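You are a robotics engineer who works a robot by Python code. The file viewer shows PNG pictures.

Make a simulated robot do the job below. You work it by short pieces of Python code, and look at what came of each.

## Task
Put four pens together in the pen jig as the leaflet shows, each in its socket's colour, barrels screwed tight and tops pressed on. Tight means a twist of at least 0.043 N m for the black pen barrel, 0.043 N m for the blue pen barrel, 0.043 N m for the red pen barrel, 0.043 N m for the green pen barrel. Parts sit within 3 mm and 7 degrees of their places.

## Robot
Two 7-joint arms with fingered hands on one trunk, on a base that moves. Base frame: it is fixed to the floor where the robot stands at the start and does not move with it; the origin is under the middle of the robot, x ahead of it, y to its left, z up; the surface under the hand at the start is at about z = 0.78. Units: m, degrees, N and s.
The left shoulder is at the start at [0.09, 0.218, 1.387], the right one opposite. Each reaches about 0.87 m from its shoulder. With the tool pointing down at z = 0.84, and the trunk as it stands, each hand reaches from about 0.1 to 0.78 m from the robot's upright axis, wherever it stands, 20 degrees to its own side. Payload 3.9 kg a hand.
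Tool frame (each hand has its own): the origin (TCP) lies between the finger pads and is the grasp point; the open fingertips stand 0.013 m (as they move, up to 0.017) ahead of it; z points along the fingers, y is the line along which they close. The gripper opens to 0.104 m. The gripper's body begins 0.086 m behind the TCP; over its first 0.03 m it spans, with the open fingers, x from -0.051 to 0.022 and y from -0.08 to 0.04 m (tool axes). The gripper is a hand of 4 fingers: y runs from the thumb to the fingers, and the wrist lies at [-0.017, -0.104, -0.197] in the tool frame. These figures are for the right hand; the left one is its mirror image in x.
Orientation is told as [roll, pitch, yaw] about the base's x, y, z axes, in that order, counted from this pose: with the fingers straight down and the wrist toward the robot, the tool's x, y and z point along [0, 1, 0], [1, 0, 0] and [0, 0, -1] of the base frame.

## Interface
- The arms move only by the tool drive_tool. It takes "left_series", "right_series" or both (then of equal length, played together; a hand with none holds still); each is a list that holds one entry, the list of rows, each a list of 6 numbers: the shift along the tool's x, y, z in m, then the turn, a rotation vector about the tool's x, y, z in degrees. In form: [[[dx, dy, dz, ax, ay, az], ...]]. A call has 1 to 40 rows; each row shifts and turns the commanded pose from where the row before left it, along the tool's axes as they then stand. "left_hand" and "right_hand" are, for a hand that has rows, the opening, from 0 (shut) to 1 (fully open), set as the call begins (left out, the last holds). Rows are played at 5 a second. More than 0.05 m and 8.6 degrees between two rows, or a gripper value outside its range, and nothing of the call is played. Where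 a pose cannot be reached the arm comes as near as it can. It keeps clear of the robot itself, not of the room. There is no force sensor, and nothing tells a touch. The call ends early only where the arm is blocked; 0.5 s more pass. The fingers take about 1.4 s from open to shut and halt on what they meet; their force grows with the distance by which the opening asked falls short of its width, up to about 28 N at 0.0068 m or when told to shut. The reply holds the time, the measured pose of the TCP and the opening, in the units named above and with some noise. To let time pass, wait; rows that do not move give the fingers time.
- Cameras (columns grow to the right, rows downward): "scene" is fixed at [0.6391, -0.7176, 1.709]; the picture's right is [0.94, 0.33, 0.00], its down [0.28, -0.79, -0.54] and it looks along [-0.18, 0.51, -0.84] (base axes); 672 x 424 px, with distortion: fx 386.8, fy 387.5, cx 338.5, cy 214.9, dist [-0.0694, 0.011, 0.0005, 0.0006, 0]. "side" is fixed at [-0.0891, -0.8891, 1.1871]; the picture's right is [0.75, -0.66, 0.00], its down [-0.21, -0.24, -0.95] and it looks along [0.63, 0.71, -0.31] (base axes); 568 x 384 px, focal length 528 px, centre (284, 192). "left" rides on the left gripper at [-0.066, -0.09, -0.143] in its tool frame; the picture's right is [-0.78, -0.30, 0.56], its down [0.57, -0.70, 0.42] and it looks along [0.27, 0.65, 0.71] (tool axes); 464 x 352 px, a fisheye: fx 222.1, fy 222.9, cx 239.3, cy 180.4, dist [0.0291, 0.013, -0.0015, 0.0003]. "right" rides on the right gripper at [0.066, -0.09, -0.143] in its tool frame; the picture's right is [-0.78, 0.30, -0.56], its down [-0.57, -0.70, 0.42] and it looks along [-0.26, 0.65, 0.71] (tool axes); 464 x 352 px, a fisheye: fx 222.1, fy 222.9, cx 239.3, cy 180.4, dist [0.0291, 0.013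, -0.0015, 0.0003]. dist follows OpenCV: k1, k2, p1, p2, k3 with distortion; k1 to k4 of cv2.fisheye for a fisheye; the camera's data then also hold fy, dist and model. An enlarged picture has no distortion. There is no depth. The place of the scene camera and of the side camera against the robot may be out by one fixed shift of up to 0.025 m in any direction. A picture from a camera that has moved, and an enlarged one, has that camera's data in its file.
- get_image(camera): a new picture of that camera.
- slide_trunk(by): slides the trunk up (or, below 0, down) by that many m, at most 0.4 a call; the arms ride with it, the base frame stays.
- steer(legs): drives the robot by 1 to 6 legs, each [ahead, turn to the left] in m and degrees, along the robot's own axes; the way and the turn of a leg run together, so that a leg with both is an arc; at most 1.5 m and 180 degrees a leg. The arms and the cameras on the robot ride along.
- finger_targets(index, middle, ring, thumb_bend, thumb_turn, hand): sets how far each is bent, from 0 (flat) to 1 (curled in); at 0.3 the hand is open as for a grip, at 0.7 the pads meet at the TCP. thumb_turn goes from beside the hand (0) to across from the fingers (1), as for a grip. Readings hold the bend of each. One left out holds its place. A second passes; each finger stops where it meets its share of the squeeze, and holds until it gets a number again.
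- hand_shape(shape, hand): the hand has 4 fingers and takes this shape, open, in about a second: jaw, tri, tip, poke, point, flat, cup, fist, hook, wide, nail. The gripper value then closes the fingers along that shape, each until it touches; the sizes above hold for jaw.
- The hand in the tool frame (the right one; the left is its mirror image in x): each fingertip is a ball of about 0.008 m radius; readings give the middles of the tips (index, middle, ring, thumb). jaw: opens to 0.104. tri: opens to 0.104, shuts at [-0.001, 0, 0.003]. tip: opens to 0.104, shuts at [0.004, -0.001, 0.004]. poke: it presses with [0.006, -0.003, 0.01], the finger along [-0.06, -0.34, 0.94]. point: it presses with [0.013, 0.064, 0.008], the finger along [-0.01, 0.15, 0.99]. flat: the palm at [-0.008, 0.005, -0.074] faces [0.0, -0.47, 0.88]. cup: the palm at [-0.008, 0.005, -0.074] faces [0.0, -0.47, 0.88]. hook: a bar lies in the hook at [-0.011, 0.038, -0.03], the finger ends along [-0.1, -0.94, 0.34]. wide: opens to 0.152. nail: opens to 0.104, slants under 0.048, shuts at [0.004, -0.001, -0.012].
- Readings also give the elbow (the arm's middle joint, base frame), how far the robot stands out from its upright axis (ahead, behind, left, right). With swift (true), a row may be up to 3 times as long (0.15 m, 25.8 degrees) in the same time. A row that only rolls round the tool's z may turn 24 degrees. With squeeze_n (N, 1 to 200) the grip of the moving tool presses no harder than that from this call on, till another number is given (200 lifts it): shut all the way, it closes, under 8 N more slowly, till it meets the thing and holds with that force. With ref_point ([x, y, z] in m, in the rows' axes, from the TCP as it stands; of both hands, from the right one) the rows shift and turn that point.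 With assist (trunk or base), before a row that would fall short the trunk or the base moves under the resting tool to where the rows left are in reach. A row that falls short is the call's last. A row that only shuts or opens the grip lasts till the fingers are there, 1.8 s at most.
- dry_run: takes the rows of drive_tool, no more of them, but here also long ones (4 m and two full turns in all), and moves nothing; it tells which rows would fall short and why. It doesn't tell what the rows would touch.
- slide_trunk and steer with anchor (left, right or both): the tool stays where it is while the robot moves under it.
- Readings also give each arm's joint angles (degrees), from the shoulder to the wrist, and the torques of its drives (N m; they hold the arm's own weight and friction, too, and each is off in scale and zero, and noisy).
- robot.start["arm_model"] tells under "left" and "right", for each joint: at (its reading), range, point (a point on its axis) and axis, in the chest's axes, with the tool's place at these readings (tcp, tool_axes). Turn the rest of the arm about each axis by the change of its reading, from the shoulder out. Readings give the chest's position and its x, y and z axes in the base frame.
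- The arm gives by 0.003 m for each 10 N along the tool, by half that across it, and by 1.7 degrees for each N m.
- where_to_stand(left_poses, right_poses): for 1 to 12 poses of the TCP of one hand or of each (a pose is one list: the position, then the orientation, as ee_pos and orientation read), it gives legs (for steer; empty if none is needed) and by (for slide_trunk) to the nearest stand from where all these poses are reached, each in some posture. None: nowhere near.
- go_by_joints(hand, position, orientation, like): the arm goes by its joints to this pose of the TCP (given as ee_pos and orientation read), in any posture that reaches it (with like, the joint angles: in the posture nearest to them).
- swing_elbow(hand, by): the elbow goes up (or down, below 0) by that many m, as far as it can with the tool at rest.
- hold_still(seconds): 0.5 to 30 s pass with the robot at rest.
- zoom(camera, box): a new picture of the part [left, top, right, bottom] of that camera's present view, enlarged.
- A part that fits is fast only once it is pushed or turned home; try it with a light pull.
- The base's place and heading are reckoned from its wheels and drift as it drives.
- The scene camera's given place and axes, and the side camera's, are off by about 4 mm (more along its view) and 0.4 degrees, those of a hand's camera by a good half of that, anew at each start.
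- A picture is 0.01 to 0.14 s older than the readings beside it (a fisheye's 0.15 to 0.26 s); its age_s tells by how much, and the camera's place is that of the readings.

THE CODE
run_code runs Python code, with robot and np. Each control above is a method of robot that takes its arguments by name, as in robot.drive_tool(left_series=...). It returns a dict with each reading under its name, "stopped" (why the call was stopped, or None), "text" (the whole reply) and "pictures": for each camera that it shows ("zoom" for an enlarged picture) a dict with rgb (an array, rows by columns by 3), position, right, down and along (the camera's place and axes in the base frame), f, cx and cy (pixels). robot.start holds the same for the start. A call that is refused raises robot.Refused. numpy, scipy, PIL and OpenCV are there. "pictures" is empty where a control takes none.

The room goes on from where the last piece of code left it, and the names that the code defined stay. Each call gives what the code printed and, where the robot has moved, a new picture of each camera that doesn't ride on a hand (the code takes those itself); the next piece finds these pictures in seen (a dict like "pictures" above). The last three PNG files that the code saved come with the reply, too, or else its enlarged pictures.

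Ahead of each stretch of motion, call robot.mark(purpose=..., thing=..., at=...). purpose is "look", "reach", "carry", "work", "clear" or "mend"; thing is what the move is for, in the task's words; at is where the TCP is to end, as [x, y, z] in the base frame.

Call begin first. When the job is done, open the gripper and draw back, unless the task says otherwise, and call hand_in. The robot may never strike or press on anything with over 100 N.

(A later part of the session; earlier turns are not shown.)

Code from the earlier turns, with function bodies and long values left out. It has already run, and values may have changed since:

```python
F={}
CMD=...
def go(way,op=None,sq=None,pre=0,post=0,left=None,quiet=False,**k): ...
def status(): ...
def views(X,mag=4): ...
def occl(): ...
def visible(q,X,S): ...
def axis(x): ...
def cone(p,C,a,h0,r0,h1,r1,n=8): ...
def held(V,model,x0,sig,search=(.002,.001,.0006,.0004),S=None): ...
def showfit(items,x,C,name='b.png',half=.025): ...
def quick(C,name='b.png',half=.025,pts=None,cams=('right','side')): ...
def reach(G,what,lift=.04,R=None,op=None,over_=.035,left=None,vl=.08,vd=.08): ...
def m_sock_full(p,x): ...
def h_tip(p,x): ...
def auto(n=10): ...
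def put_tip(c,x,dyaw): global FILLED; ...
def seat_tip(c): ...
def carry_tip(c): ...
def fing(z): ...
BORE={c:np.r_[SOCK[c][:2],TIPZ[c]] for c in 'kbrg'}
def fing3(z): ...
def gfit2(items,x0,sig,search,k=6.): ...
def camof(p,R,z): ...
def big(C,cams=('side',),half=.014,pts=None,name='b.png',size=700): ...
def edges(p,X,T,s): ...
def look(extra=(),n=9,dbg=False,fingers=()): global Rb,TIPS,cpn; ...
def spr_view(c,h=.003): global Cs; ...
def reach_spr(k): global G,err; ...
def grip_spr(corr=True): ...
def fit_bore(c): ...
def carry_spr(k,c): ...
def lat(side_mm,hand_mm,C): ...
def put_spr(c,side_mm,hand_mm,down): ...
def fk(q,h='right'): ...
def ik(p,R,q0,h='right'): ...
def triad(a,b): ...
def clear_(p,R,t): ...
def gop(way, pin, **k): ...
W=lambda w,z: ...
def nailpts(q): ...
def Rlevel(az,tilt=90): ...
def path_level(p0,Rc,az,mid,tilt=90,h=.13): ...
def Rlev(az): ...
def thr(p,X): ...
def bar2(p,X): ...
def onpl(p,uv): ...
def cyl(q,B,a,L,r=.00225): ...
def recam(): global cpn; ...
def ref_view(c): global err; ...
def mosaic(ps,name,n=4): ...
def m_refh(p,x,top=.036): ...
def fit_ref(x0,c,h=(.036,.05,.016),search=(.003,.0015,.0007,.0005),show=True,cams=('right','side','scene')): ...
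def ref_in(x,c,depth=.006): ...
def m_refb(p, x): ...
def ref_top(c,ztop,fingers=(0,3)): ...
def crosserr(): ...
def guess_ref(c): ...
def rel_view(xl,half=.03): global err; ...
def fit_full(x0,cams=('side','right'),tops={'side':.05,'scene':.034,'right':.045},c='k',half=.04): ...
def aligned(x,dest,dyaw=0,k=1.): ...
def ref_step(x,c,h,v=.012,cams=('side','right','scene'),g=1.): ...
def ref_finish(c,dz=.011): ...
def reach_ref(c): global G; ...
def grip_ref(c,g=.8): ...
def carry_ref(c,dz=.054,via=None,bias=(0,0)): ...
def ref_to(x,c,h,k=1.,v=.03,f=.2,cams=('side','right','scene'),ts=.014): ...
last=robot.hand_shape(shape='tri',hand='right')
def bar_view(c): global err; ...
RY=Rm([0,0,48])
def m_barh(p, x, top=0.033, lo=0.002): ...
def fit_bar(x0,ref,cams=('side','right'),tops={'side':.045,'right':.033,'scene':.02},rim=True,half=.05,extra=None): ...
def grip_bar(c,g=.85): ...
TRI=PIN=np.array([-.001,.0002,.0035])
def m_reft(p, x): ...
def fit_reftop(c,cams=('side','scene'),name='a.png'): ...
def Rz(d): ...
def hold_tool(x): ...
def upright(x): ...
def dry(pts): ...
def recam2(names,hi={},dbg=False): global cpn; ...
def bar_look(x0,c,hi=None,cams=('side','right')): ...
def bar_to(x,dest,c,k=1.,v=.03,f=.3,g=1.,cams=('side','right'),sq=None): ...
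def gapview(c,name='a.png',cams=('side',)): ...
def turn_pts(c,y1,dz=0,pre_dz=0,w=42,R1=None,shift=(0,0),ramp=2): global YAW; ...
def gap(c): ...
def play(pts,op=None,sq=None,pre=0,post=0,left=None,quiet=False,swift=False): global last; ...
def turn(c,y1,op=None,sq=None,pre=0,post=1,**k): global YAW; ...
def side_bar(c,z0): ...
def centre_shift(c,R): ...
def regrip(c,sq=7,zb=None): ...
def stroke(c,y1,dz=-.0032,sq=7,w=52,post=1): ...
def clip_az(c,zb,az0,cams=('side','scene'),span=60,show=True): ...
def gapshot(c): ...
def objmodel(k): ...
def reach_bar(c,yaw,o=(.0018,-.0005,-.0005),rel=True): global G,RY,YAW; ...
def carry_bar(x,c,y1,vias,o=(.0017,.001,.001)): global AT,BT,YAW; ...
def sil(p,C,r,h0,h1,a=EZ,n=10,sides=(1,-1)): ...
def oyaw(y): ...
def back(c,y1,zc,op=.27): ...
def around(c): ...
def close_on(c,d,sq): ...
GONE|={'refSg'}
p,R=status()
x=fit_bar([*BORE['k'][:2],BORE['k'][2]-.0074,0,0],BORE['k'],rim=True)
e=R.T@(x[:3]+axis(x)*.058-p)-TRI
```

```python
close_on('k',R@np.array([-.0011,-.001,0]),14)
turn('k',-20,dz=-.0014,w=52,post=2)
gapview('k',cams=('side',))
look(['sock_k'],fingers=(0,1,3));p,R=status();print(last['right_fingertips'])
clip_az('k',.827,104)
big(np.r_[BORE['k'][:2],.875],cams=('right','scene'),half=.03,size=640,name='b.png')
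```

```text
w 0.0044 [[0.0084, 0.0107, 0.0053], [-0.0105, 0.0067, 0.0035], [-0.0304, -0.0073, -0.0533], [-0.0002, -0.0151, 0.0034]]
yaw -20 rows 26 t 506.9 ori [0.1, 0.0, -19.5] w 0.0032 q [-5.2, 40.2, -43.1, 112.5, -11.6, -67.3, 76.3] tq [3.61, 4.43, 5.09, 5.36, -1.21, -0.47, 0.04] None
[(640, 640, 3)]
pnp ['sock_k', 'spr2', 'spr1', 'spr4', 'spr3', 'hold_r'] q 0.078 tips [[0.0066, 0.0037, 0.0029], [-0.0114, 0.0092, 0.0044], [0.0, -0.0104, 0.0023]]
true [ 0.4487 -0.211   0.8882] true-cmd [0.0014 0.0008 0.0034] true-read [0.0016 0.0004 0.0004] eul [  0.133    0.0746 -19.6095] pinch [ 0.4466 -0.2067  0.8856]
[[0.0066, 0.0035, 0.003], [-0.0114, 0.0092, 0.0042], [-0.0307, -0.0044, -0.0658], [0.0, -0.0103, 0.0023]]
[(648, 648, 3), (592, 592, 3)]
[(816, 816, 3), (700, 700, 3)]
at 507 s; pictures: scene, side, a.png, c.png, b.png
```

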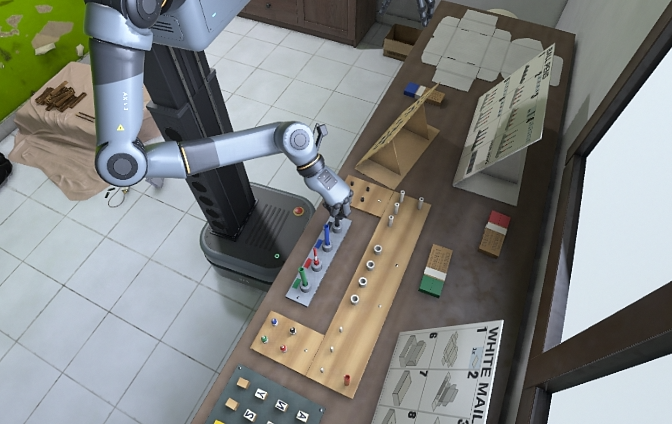

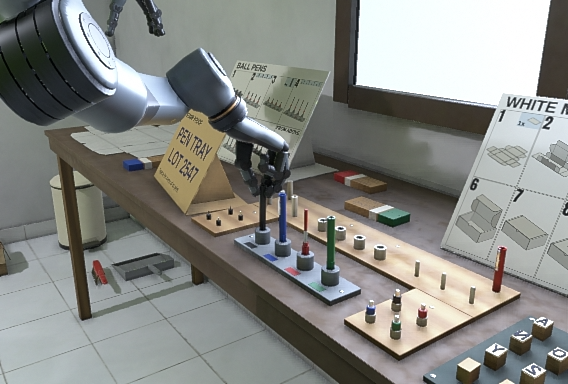

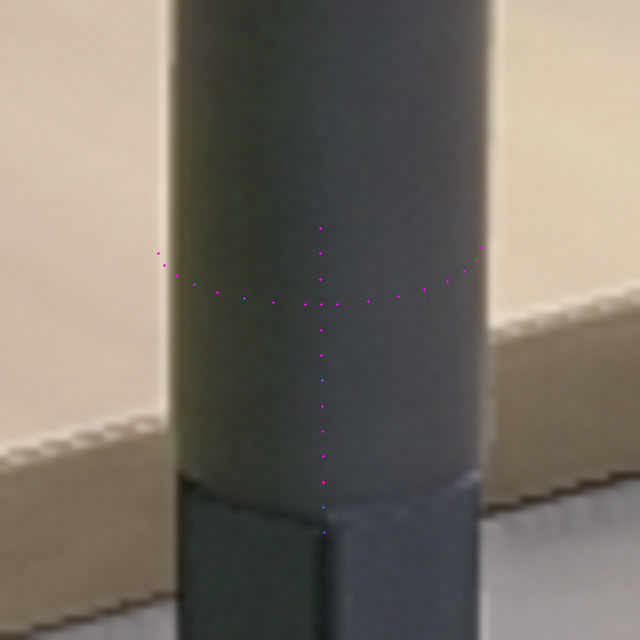

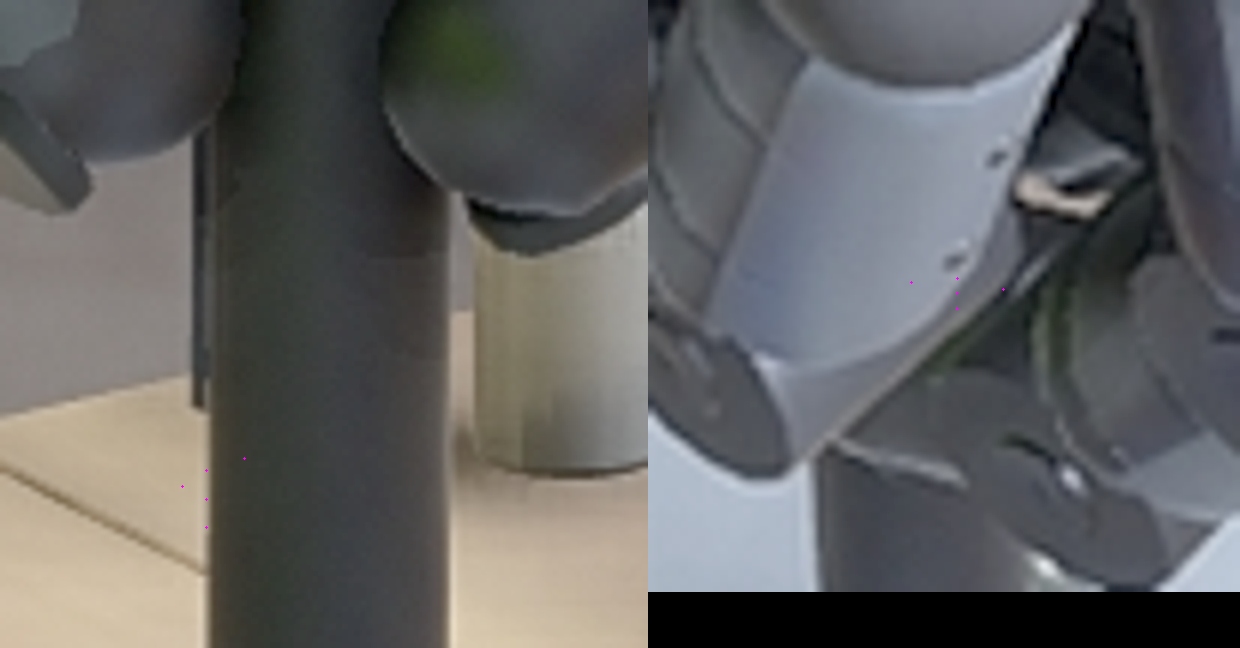

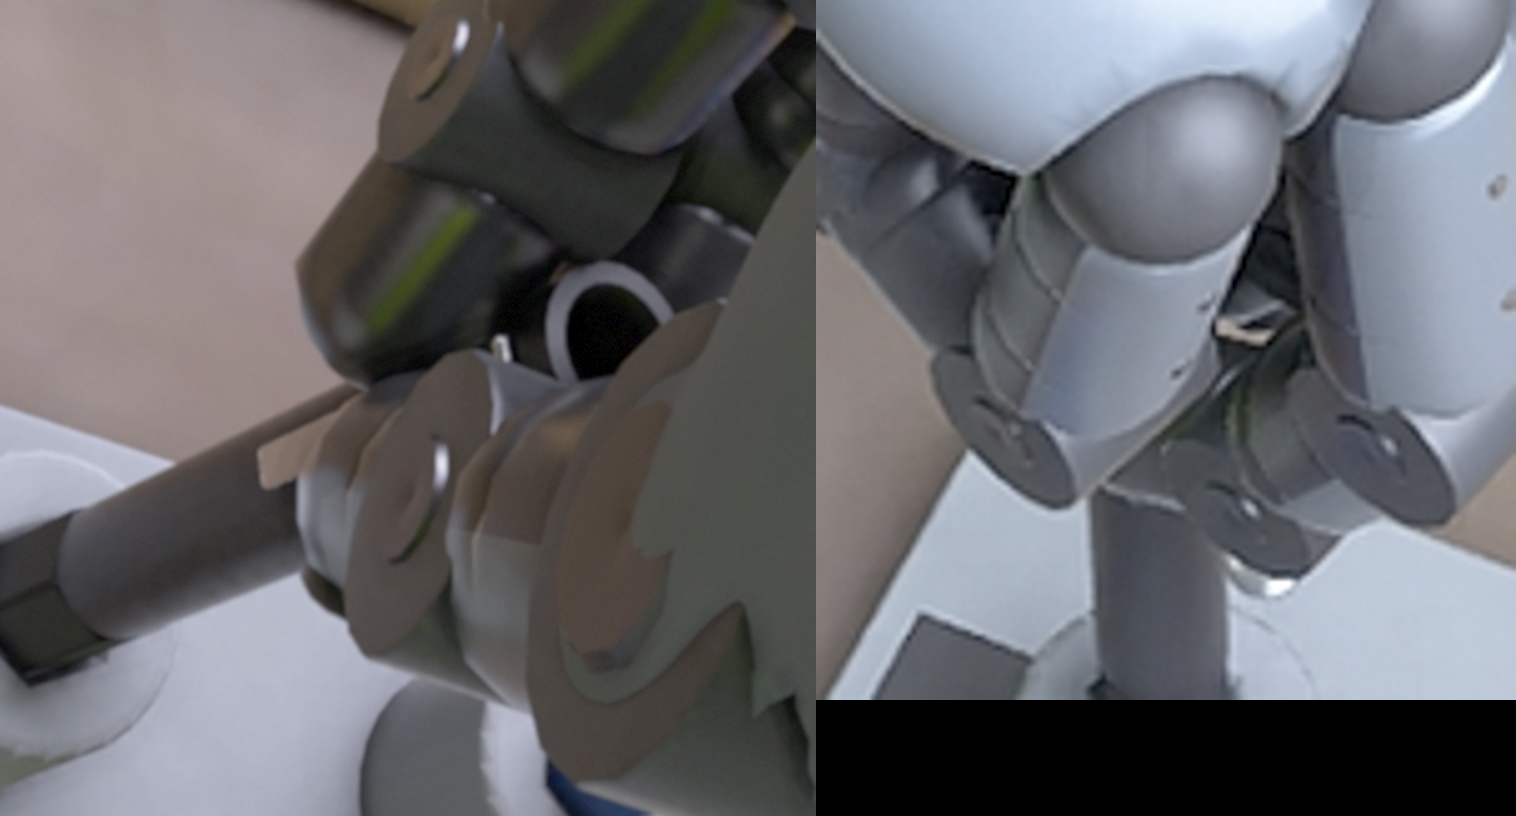

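```python
GONE|={'refSk'};prev='k'
reach_bar('r',-62,o=(.0035,.0021,.003))
```

```text
19 every row is in reach
pnp ['bar_r'] q 0.105 tips [[0.009, 0.0221, 0.0039], [-0.0115, 0.0222, 0.0036], [-0.0, -0.0232, 0.0031]]
true [ 0.6028 -0.5746  0.8502] true-cmd [0.0053 0.0032 0.0031] true-read [ 0.0012  0.0005 -0.0006] eul [ -0.0192   0.1507 -61.3849] pinch [ 0.6064 -0.572   0.8467]
err [1.8078 1.138  0.0992] tool [ 2.132  -0.1335 -0.0995]
[(840, 840, 3), (744, 744, 3)]
at 513 s; pictures: scene, side, b.png
```

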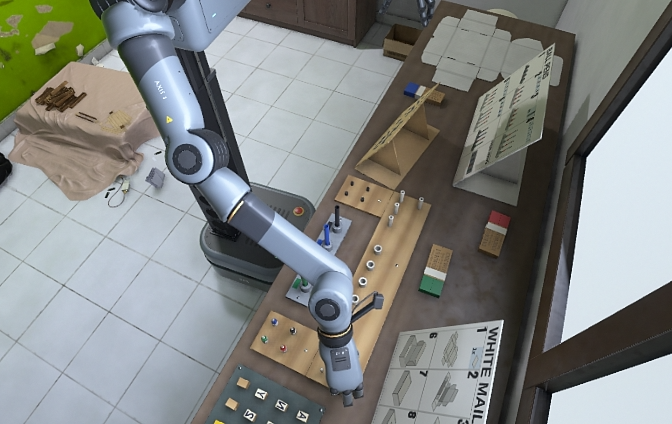

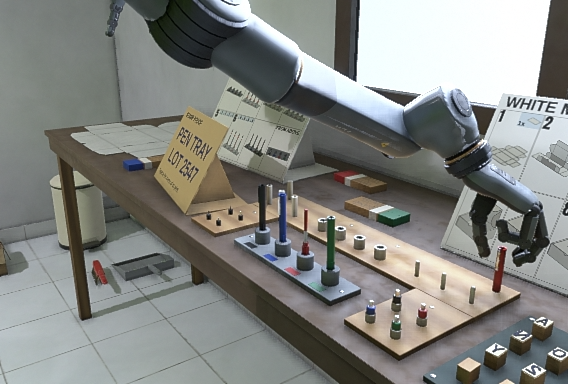

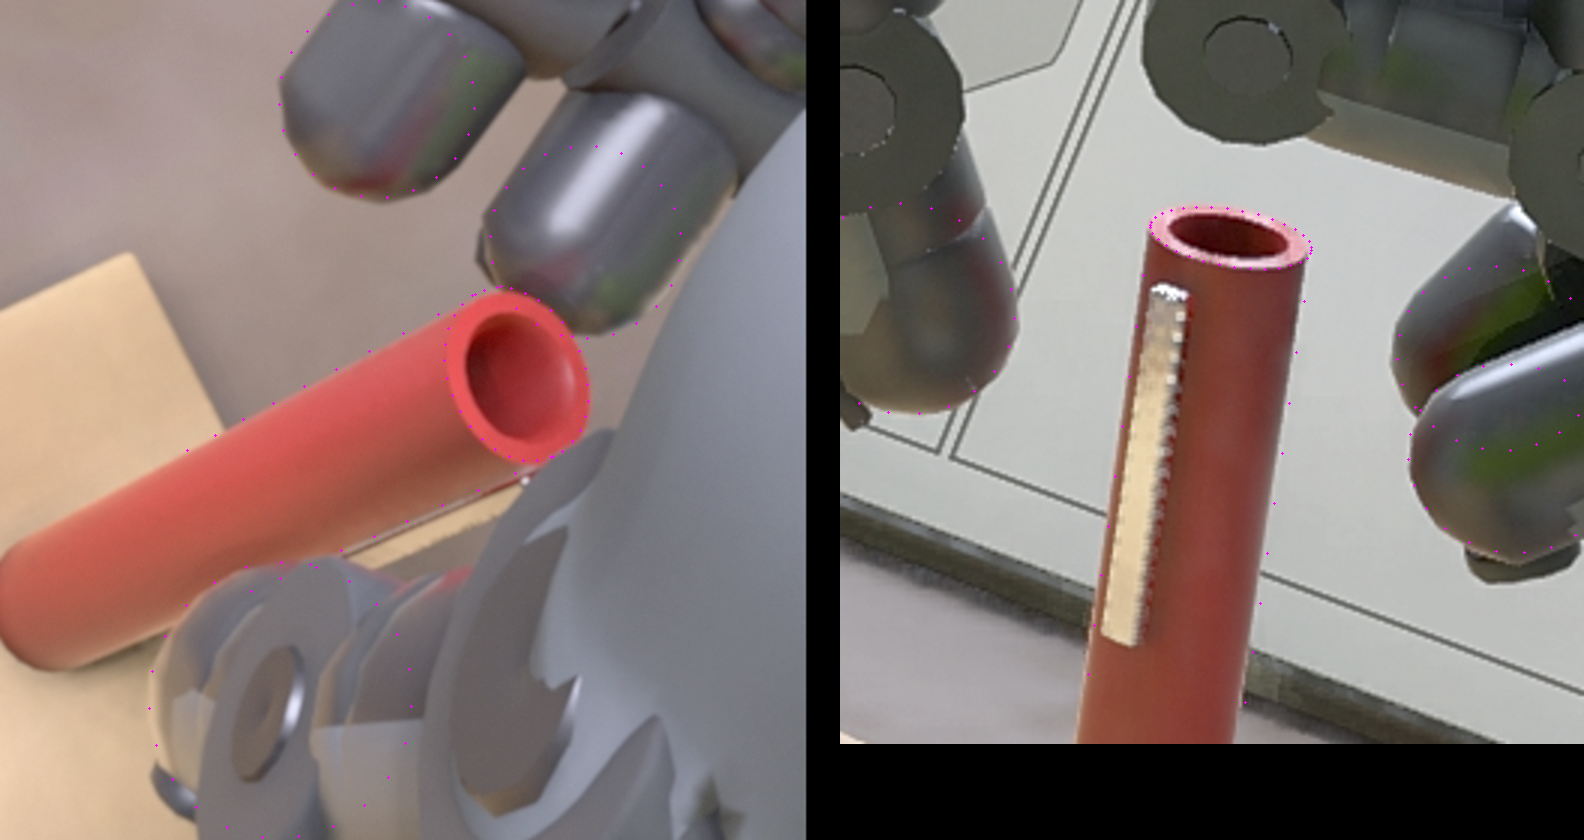

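```python
err=RY@np.array([.0018,.0010,0])
x=grip_bar('r')
```

```text
t 514.8 stop None pos [0.6001, -0.5771, 0.85] cmd [ 0.5957 -0.5778  0.8471] ori [0.0, 0.2, -61.4] w 0.0042 tips [[0.0072, 0.0095, 0.0041], [-0.0106, 0.0073, 0.0046], [-0.0296, -0.0073, -0.0603], [0.0002, -0.0113, 0.0023]]
[0.7, 0.7, 0.99, 0.68, 1.0]
pnp [] q 0.114 tips [[0.0072, 0.0096, 0.004], [-0.0106, 0.007, 0.0046], [0.0002, -0.0112, 0.0023]]
true [ 0.5992 -0.5762  0.8492] true-cmd [0.0034 0.0016 0.0021] true-read [-0.0009  0.0009 -0.0008] eul [ -0.118    0.1542 -61.4075] pinch [ 0.602  -0.5737  0.846 ]
q 0.057 bottom [-1.9  0.5  0.8] top [-1.2 -2.4 70.8] tilt [ 0.5 -2.3]
axis in tool [-0.0013  0.0017  0.0018]
at 515 s; pictures: scene, side, b.png
```

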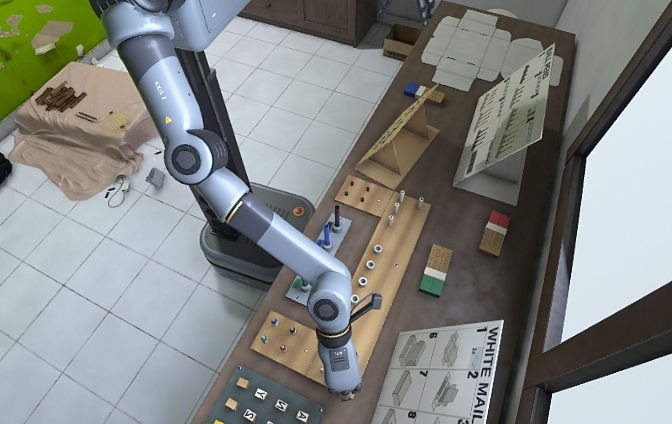

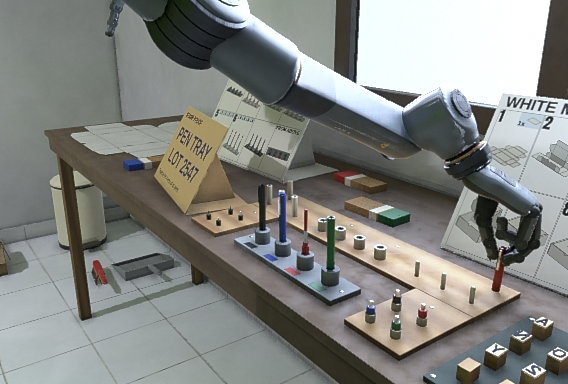

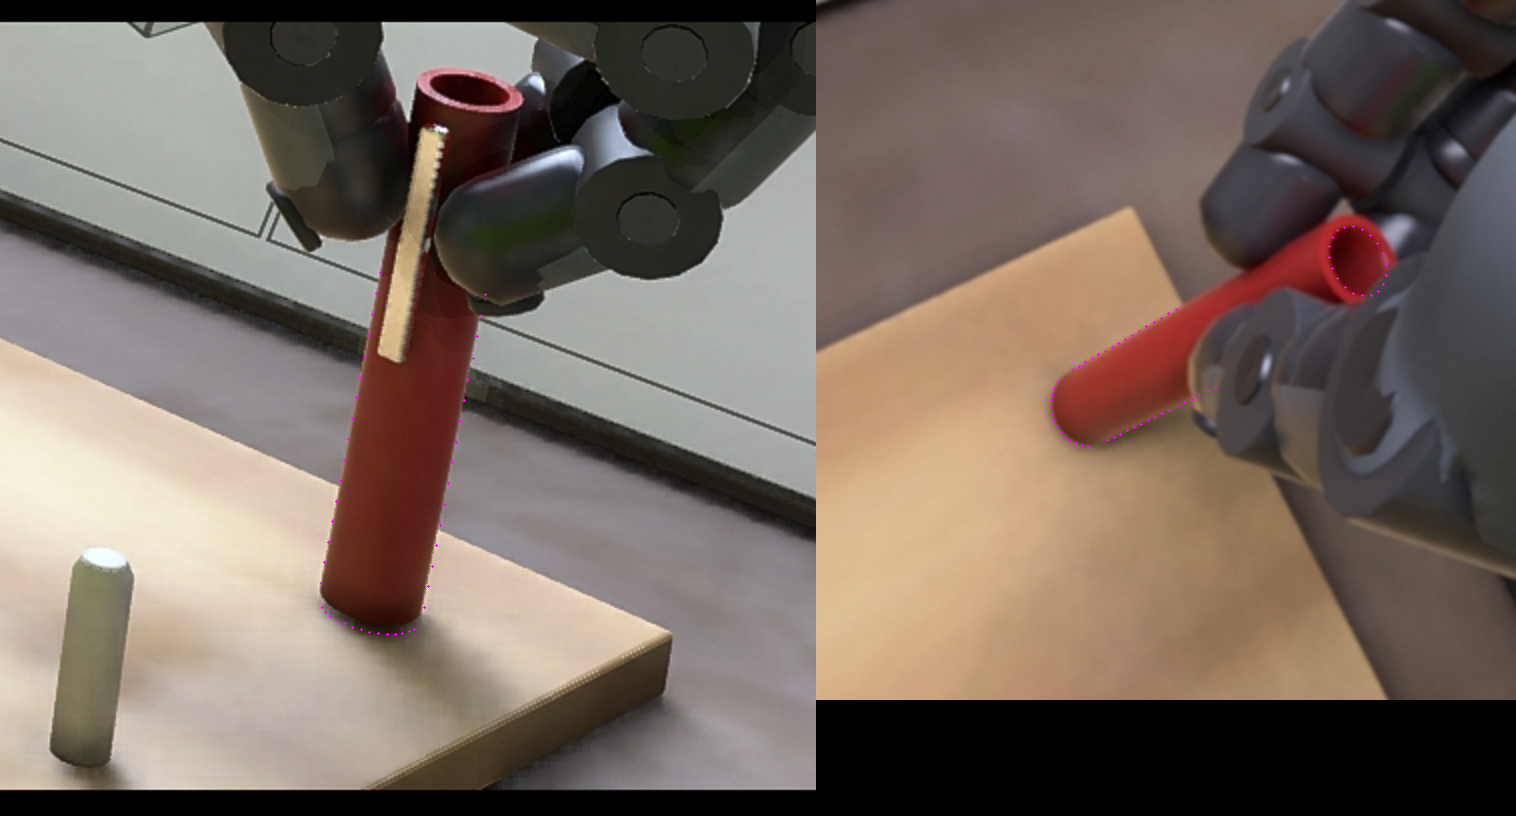

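```python
x=carry_bar(x,'r',220,[(0.545,-0.47,55),(0.485,-0.362,175)],o=(.0022,.0018,.002))
```

```text
28 every row is in reach
pnp ['sock_r', 'refSr', 'hold_g', 'hold_b', 'hold_k', 'sock_b', 'sock_g'] q 0.095 tips [[0.0073, 0.0095, 0.0043], [-0.0105, 0.0073, 0.0046], [0.0008, -0.0102, 0.003]]
true [ 0.4407 -0.3362  0.9547] true-cmd [0.0028 0.0014 0.0013] true-read [ 0.0008  0.0006 -0.0017] eul [  -0.1203   -0.2062 -139.6528] pinch [ 0.4436 -0.3391  0.951 ]
0.0017 [0.69, 0.7, 1.0, 0.68, 1.0]
recam [ 3.2  0.5 -0.  -0.   9.5  2.8] 0.076
q 0.058 bottom [ 4.7  2.2 59.9] top [  2.3  -1.4 129.8] tilt [-2.  -2.9]
axis in tool [0.3 0.3 1.8] [0.8 3.6]
at 521 s; pictures: scene, side, b.png
```

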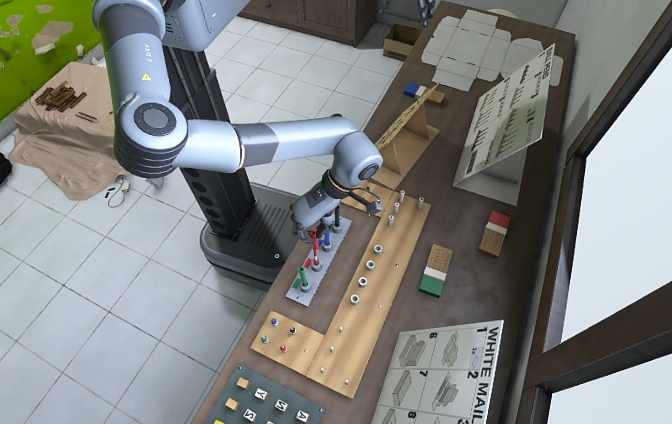

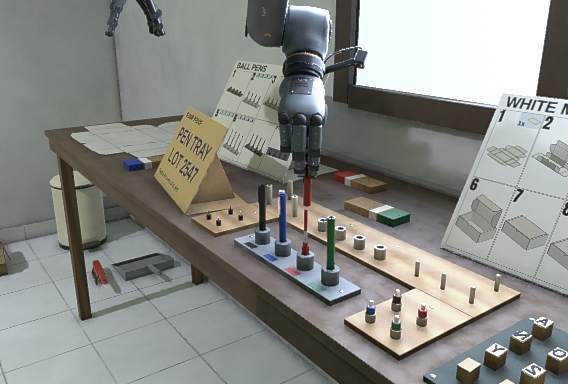

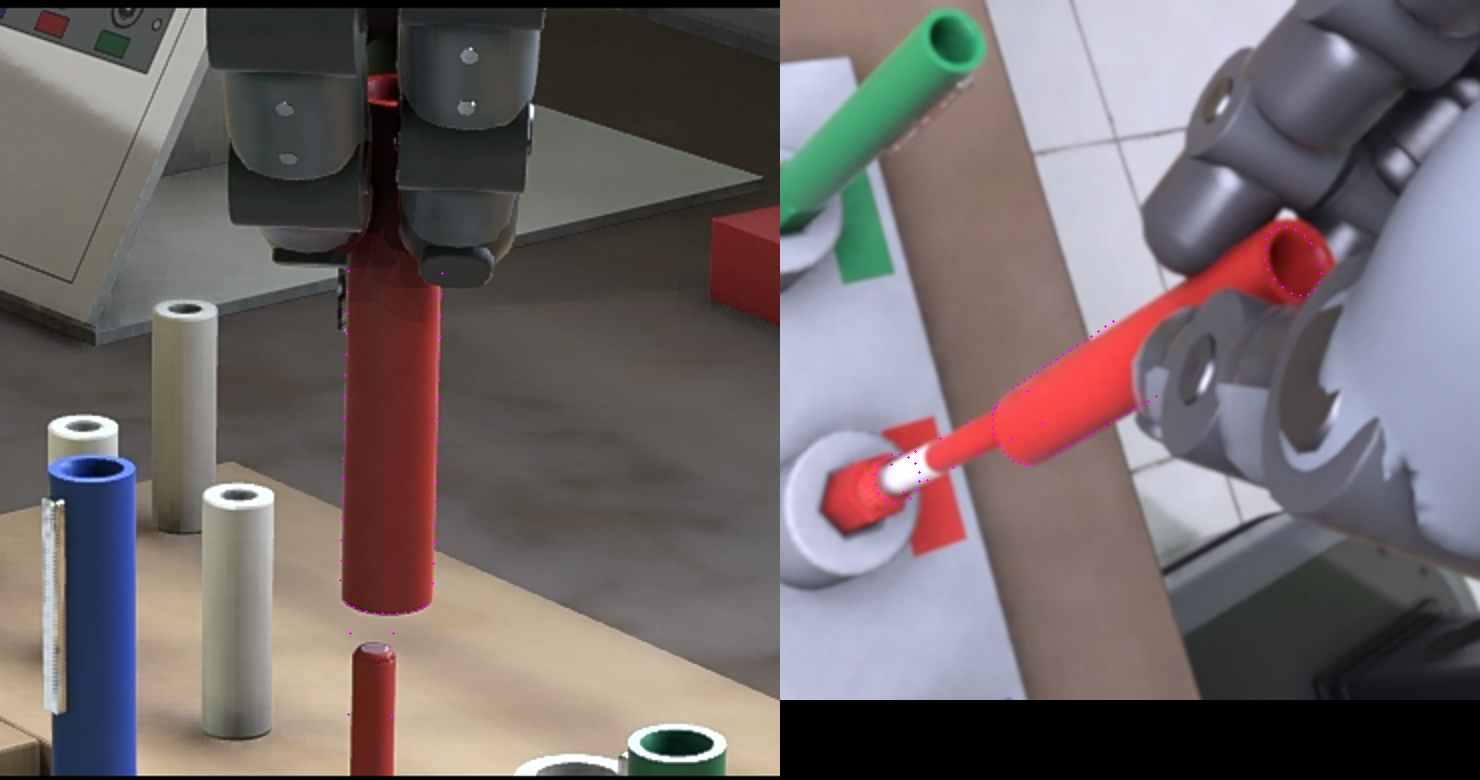

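```python
x2=fit_bar(x,BORE['r'],cams=('side','scene'))
x=bar_look(x,'r',cams=('side','right','scene'))
```

```text
q 0.063 bottom [ 3.6  1.3 60.5] top [  0.7  -3.5 130.3] tilt [-2.4 -3.9]
pnp ['sock_r', 'refSr', 'hold_g', 'hold_b', 'hold_k', 'sock_b', 'sock_g'] q 0.093 tips [[0.0073, 0.0095, 0.0043], [-0.0105, 0.0073, 0.0046], [0.0008, -0.0102, 0.003]]
true [ 0.4407 -0.3362  0.9547] true-cmd [0.0028 0.0014 0.0013] true-read [ 0.0008  0.0006 -0.0017] eul [  -0.1228   -0.2048 -139.6548] pinch [ 0.4436 -0.3391  0.951 ]
0.0017 [0.69, 0.7, 1.0, 0.68, 1.0]
recam [ 3.2  0.5 -0.  -0.1  9.6  2.8] 0.08
q 0.117 bottom [ 3.4  1.5 60.4] top [  2.   -2.1 130.3] tilt [-1.1 -2.9]
scaled 0.8414526129317981
axis in tool [0.6 1.1 1.3] [1.4 2.9]
at 521 s; pictures: b.png
```

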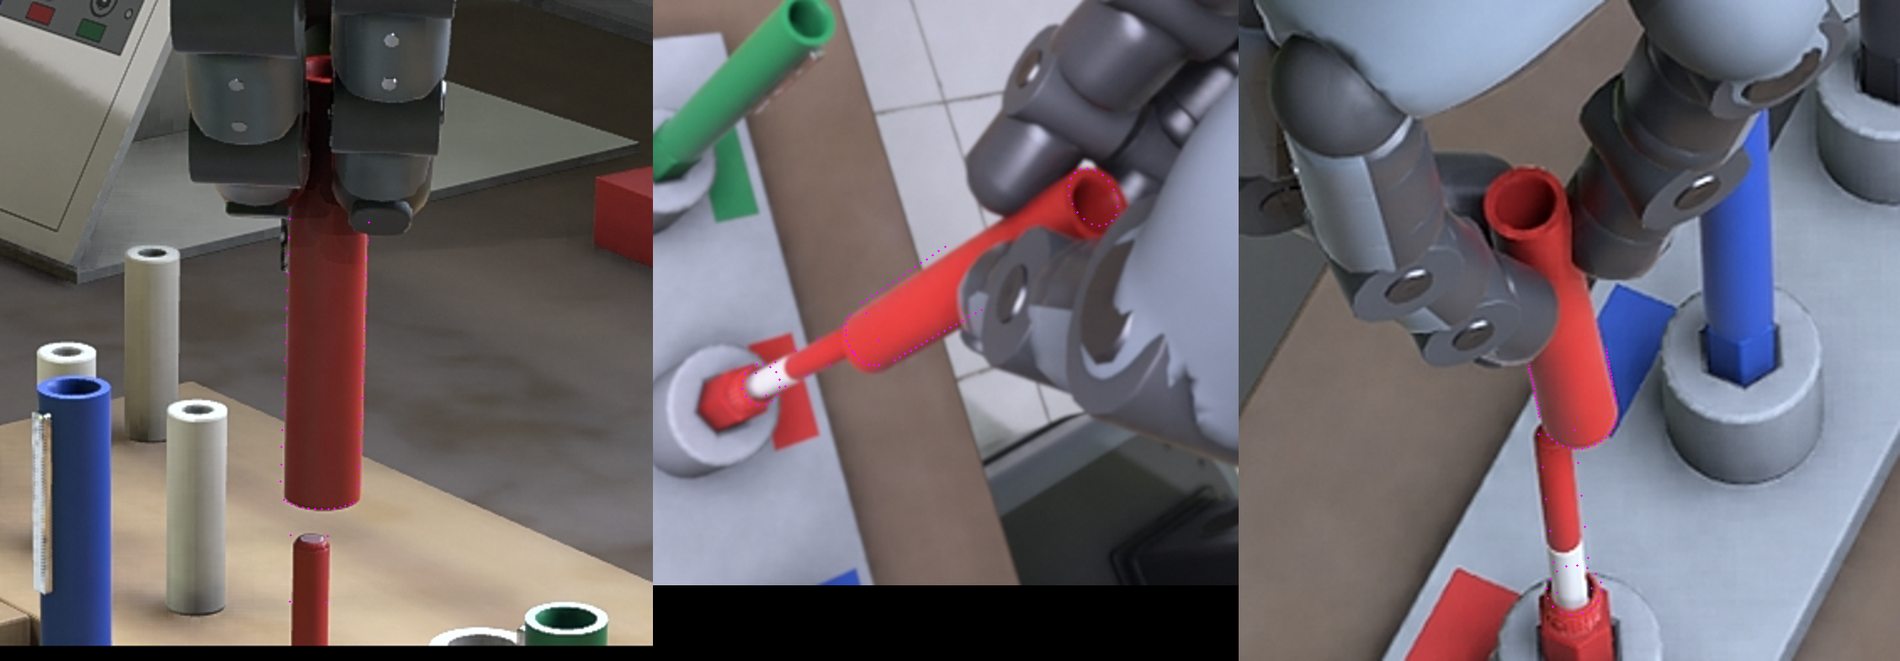

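```python
print(F['refSr'][:3]-BORE['r'])
x=np.r_[(x[:3]+x2[:3])/2,(x[3:]+x2[3:])/2]
x=bar_to(x,BORE['r']+[-.0002,-.0005,.0575],'r',f=.4,v=.015,g=.9,cams=('side','right','scene'))
x2=fit_bar(x,BORE['r'],cams=('side','scene'))
```

```text
[0.     0.     0.0549]
pnp ['sock_r', 'refSr', 'hold_g', 'hold_b', 'hold_k', 'sock_b', 'sock_g'] q 0.082 tips [[0.0071, 0.0087, 0.0039], [-0.0105, 0.0073, 0.0045], [-0.0007, -0.0117, 0.0032]]
true [ 0.4391 -0.3354  0.952 ] true-cmd [0.0027 0.0004 0.0016] true-read [ 0.0022  0.0006 -0.001 ] eul [   1.4884   -3.5115 -139.5837] pinch [ 0.4422 -0.3371  0.9484]
0.0017 [0.69, 0.7, 1.0, 0.68, 1.0]
recam [ 2.9  1.3 -0.5 -2.4  9.2  4.2] 0.079
q 0.129 bottom [ 0.7 -1.1 57.2] top [  0.8  -0.2 127.2] tilt [0.1 0.7]
scaled 0.8444444444444444
axis in tool [0.4 0.7 1.7] [1. 3.]
q 0.076 bottom [ 0.7 -1.3 57.4] top [ -0.   -1.1 127.4] tilt [-0.6  0.1]
at 522 s; pictures: scene, side, b.png
```

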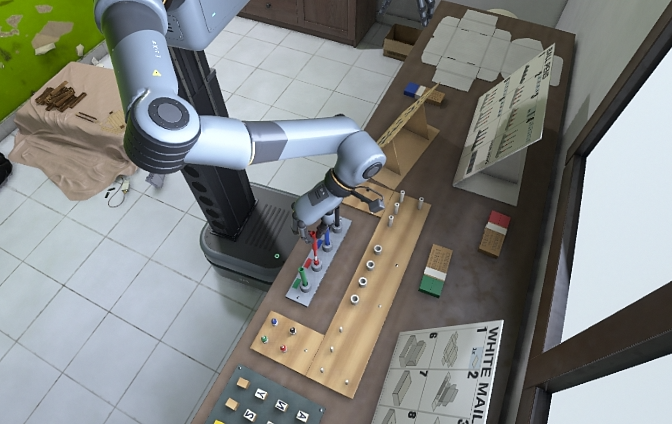

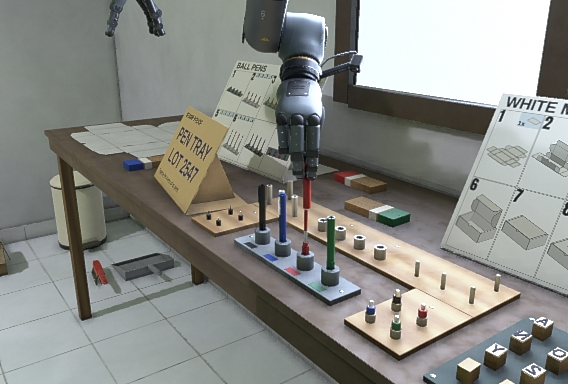

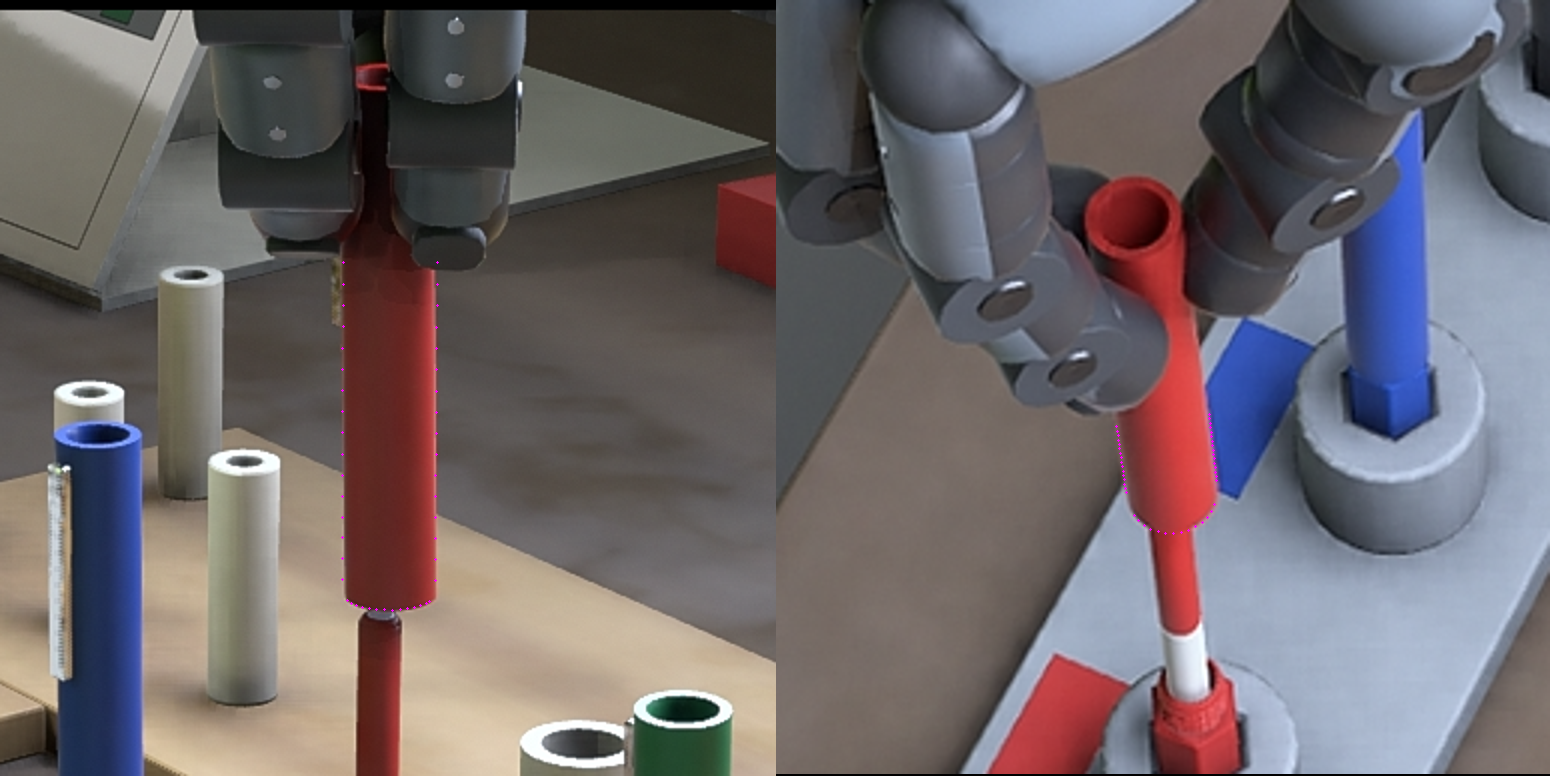

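```python
x=np.r_[(x[:3]+x2[:3])/2,(x[3:]+x2[3:])/2]
x=bar_to(x,BORE['r']+[0,0,.003],'r',f=.02,v=.04,k=0,g=.75,cams=('side','right','scene'))
x2=fit_bar(x,BORE['r'],cams=('side','scene'))
gapview('r',cams=('side','scene'))
```

```text
pnp ['sock_r', 'hold_g', 'hold_b', 'hold_k', 'sock_b', 'sock_g'] q 0.073 tips [[0.0072, 0.0086, 0.0039], [-0.0106, 0.0073, 0.0046], [-0.0007, -0.0117, 0.0032]]
true [ 0.4388 -0.3338  0.898 ] true-cmd [0.003  0.0011 0.0019] true-read [ 0.002   0.0017 -0.0004] eul [   1.457    -3.4533 -139.5191] pinch [ 0.442  -0.3355  0.8944]
0.0017 [0.69, 0.7, 1.0, 0.68, 1.0]
recam [ 1.9 -2.2  0.1  8.9  7.  -1.8] 0.071
q 0.088 bottom [0.7 0.6 3.8] top [-1.7  0.3 73.8] tilt [-2.  -0.2]
scaled 0.867579908675799
axis in tool [-0.1  2.7  1.2] [0.3 5.1]
q 0.117 bottom [0.7 0.5 3.8] top [-1.3  1.1 73.8] tilt [-1.6  0.5]
[(630, 630, 3), (616, 616, 3)]
at 524 s; pictures: scene, side, b.png, a.png
```

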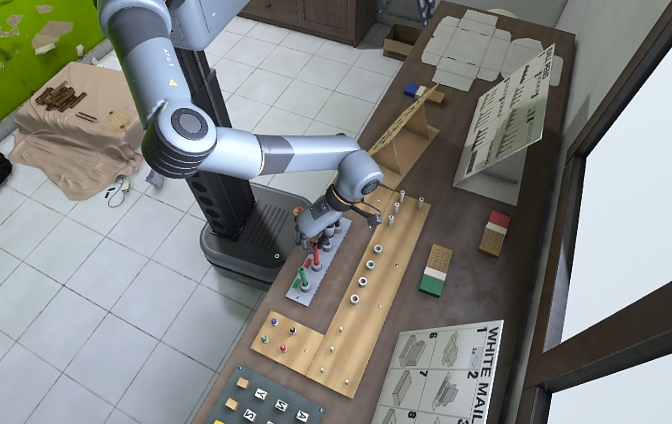

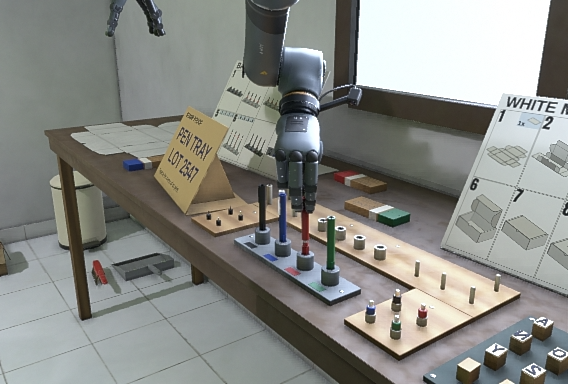

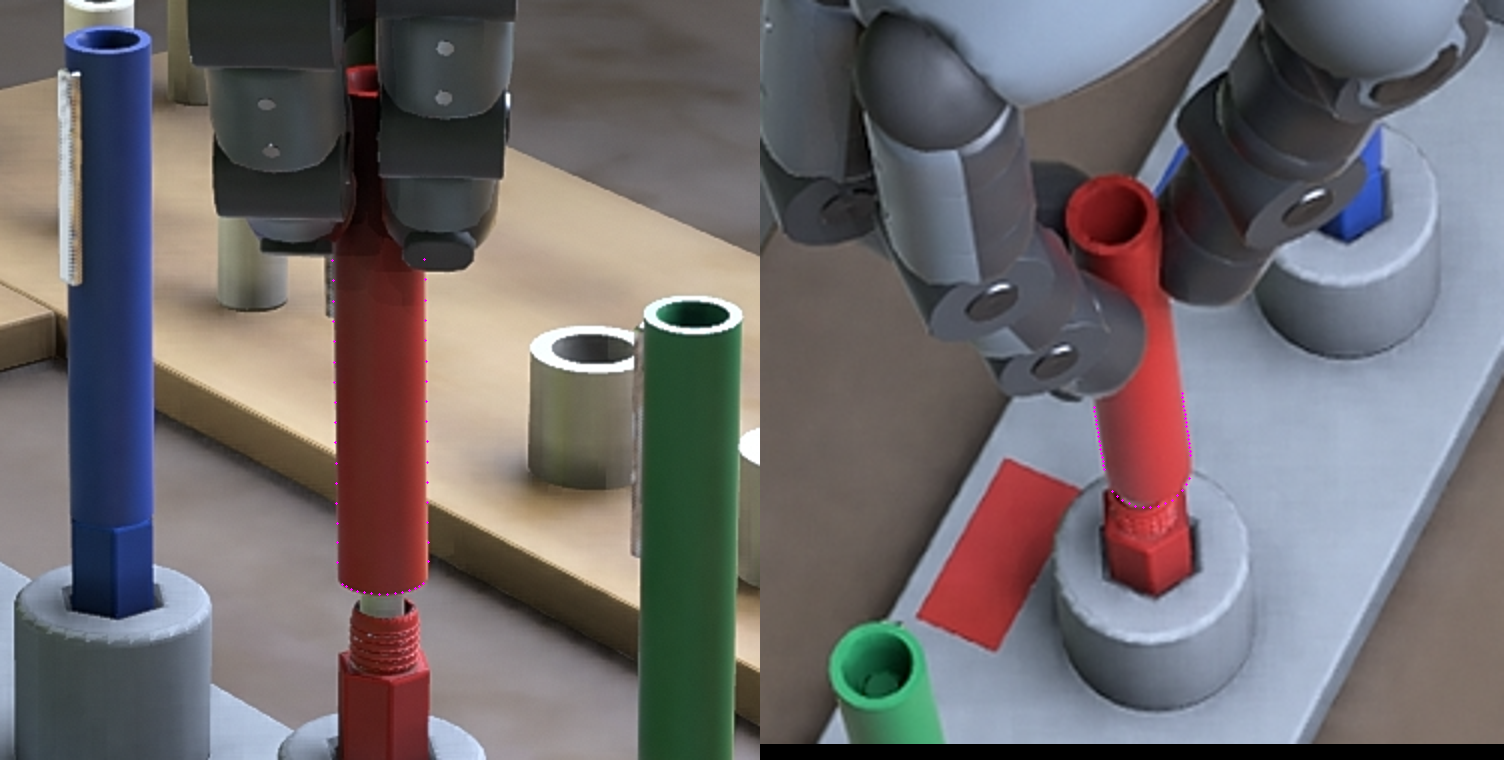

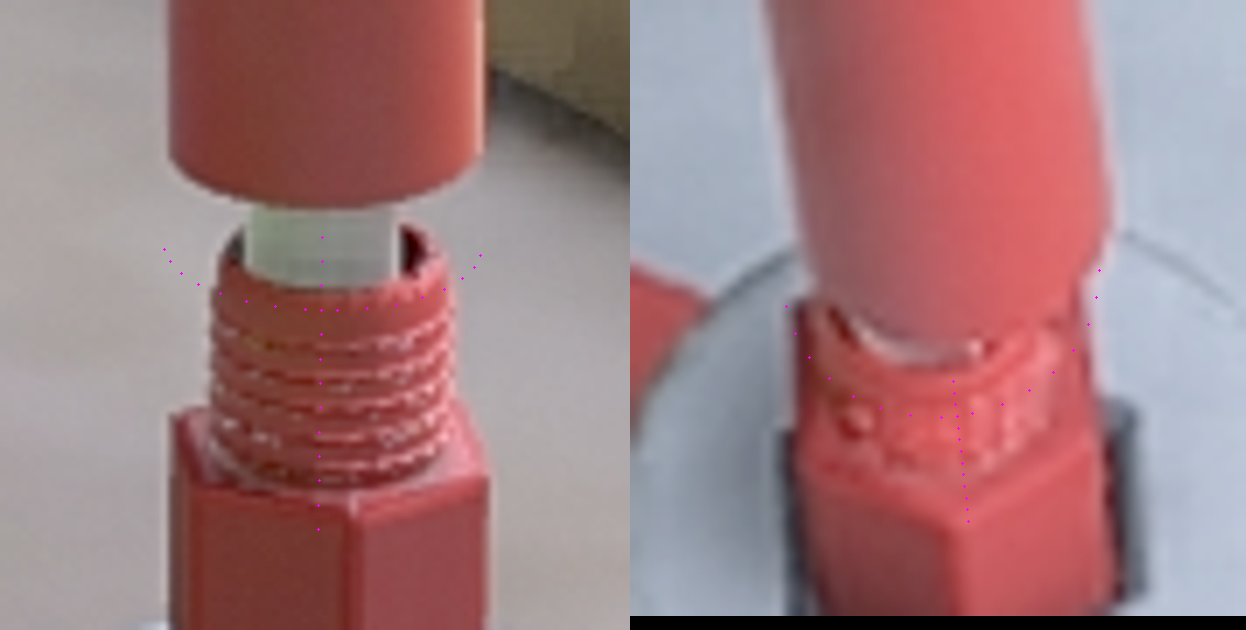

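```python
p0,Rc=CMD['right']
go([(p0+[-.00072,-.0011,-.0023],Rc,.01)],post=2,quiet=True)
x2=fit_bar([*(BORE['r']+[0,0,.0015]),-.025,0],BORE['r'],cams=('side','scene'))
gapview('r',cams=('side','scene'))
```

```text
q 0.114 bottom [ 0.1 -1.7  1.9] top [-2.5 -1.7 71.9] tilt [-2.1  0. ]
[(630, 630, 3), (616, 616, 3)]
at 525 s; pictures: scene, side, b.png, a.png
```

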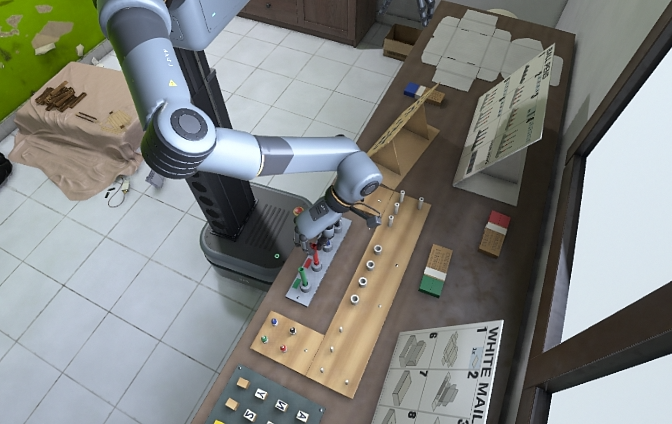

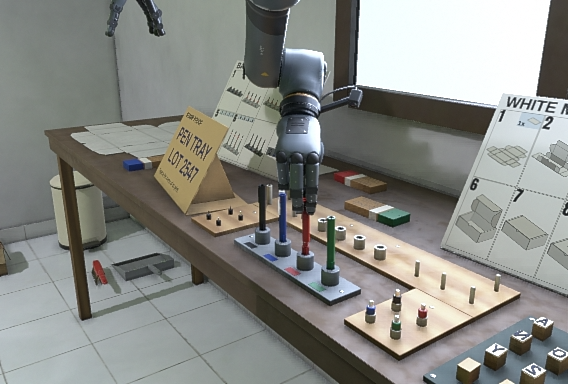

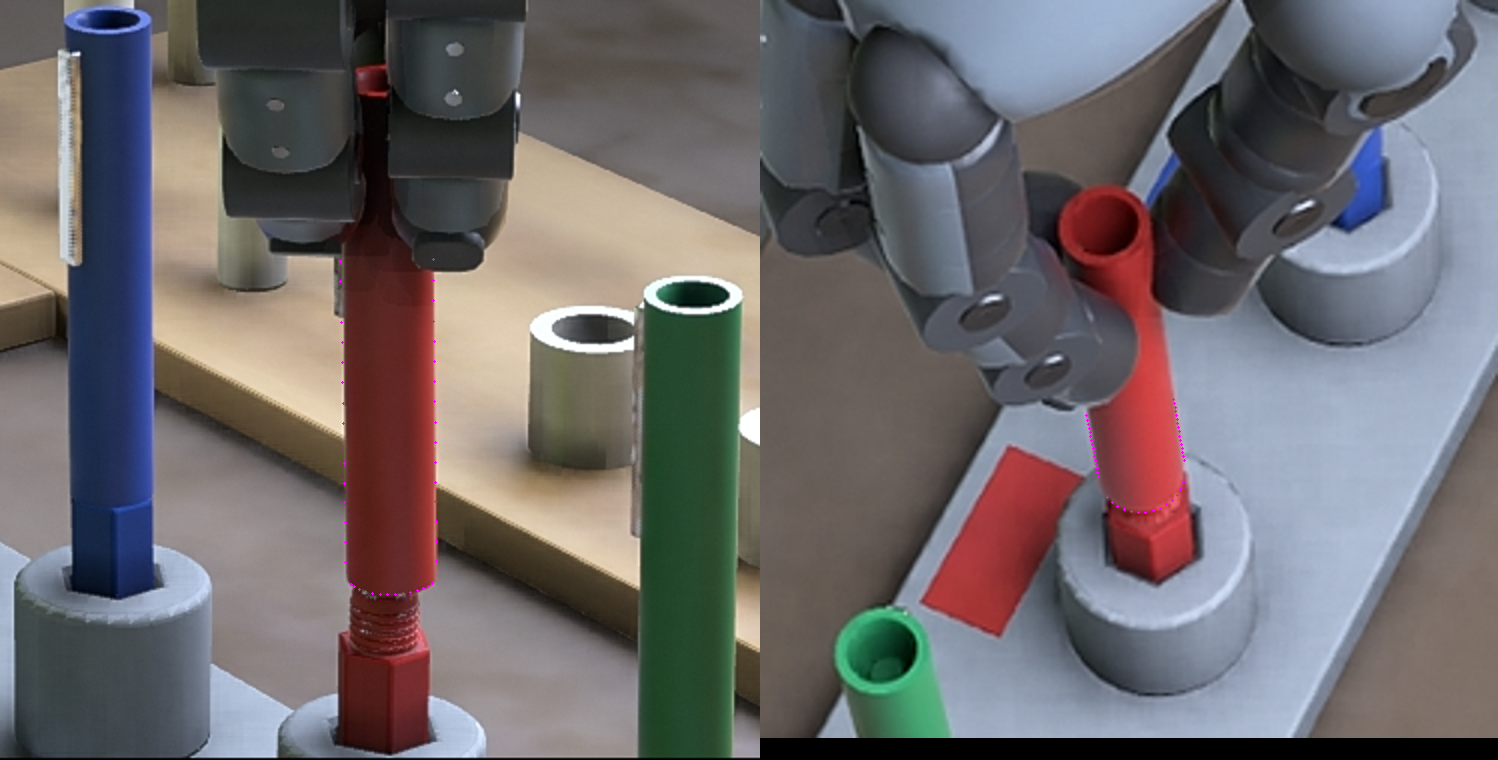

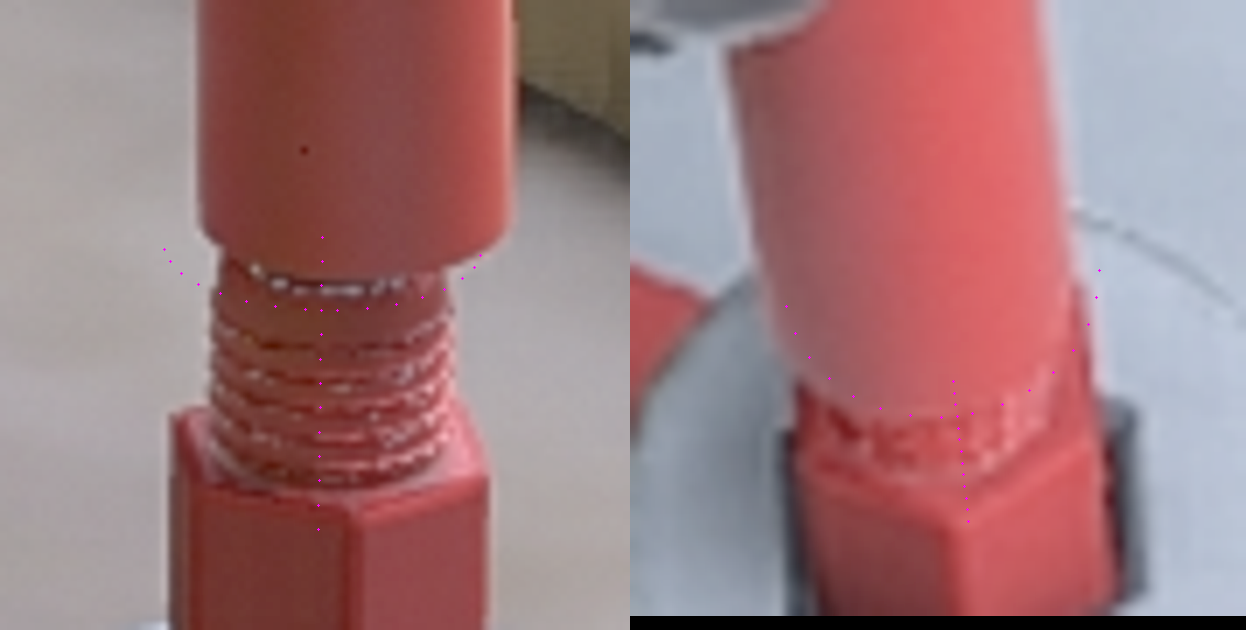

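```python
p0,Rc=CMD['right']
go([(p0+[-.0002,.0006,-.0005],Rc,.01)],post=2,quiet=True)
x2=fit_bar([*(BORE['r']+[0,0,.0015]),-.025,0],BORE['r'],cams=('side','scene'))
gapview('r',cams=('side','scene'))
```

```text
q 0.107 bottom [-1.  -0.6  1.3] top [-3.3 -0.5 71.3] tilt [-1.9  0.1]
[(630, 630, 3), (616, 616, 3)]
at 526 s; pictures: scene, side, b.png, a.png
```

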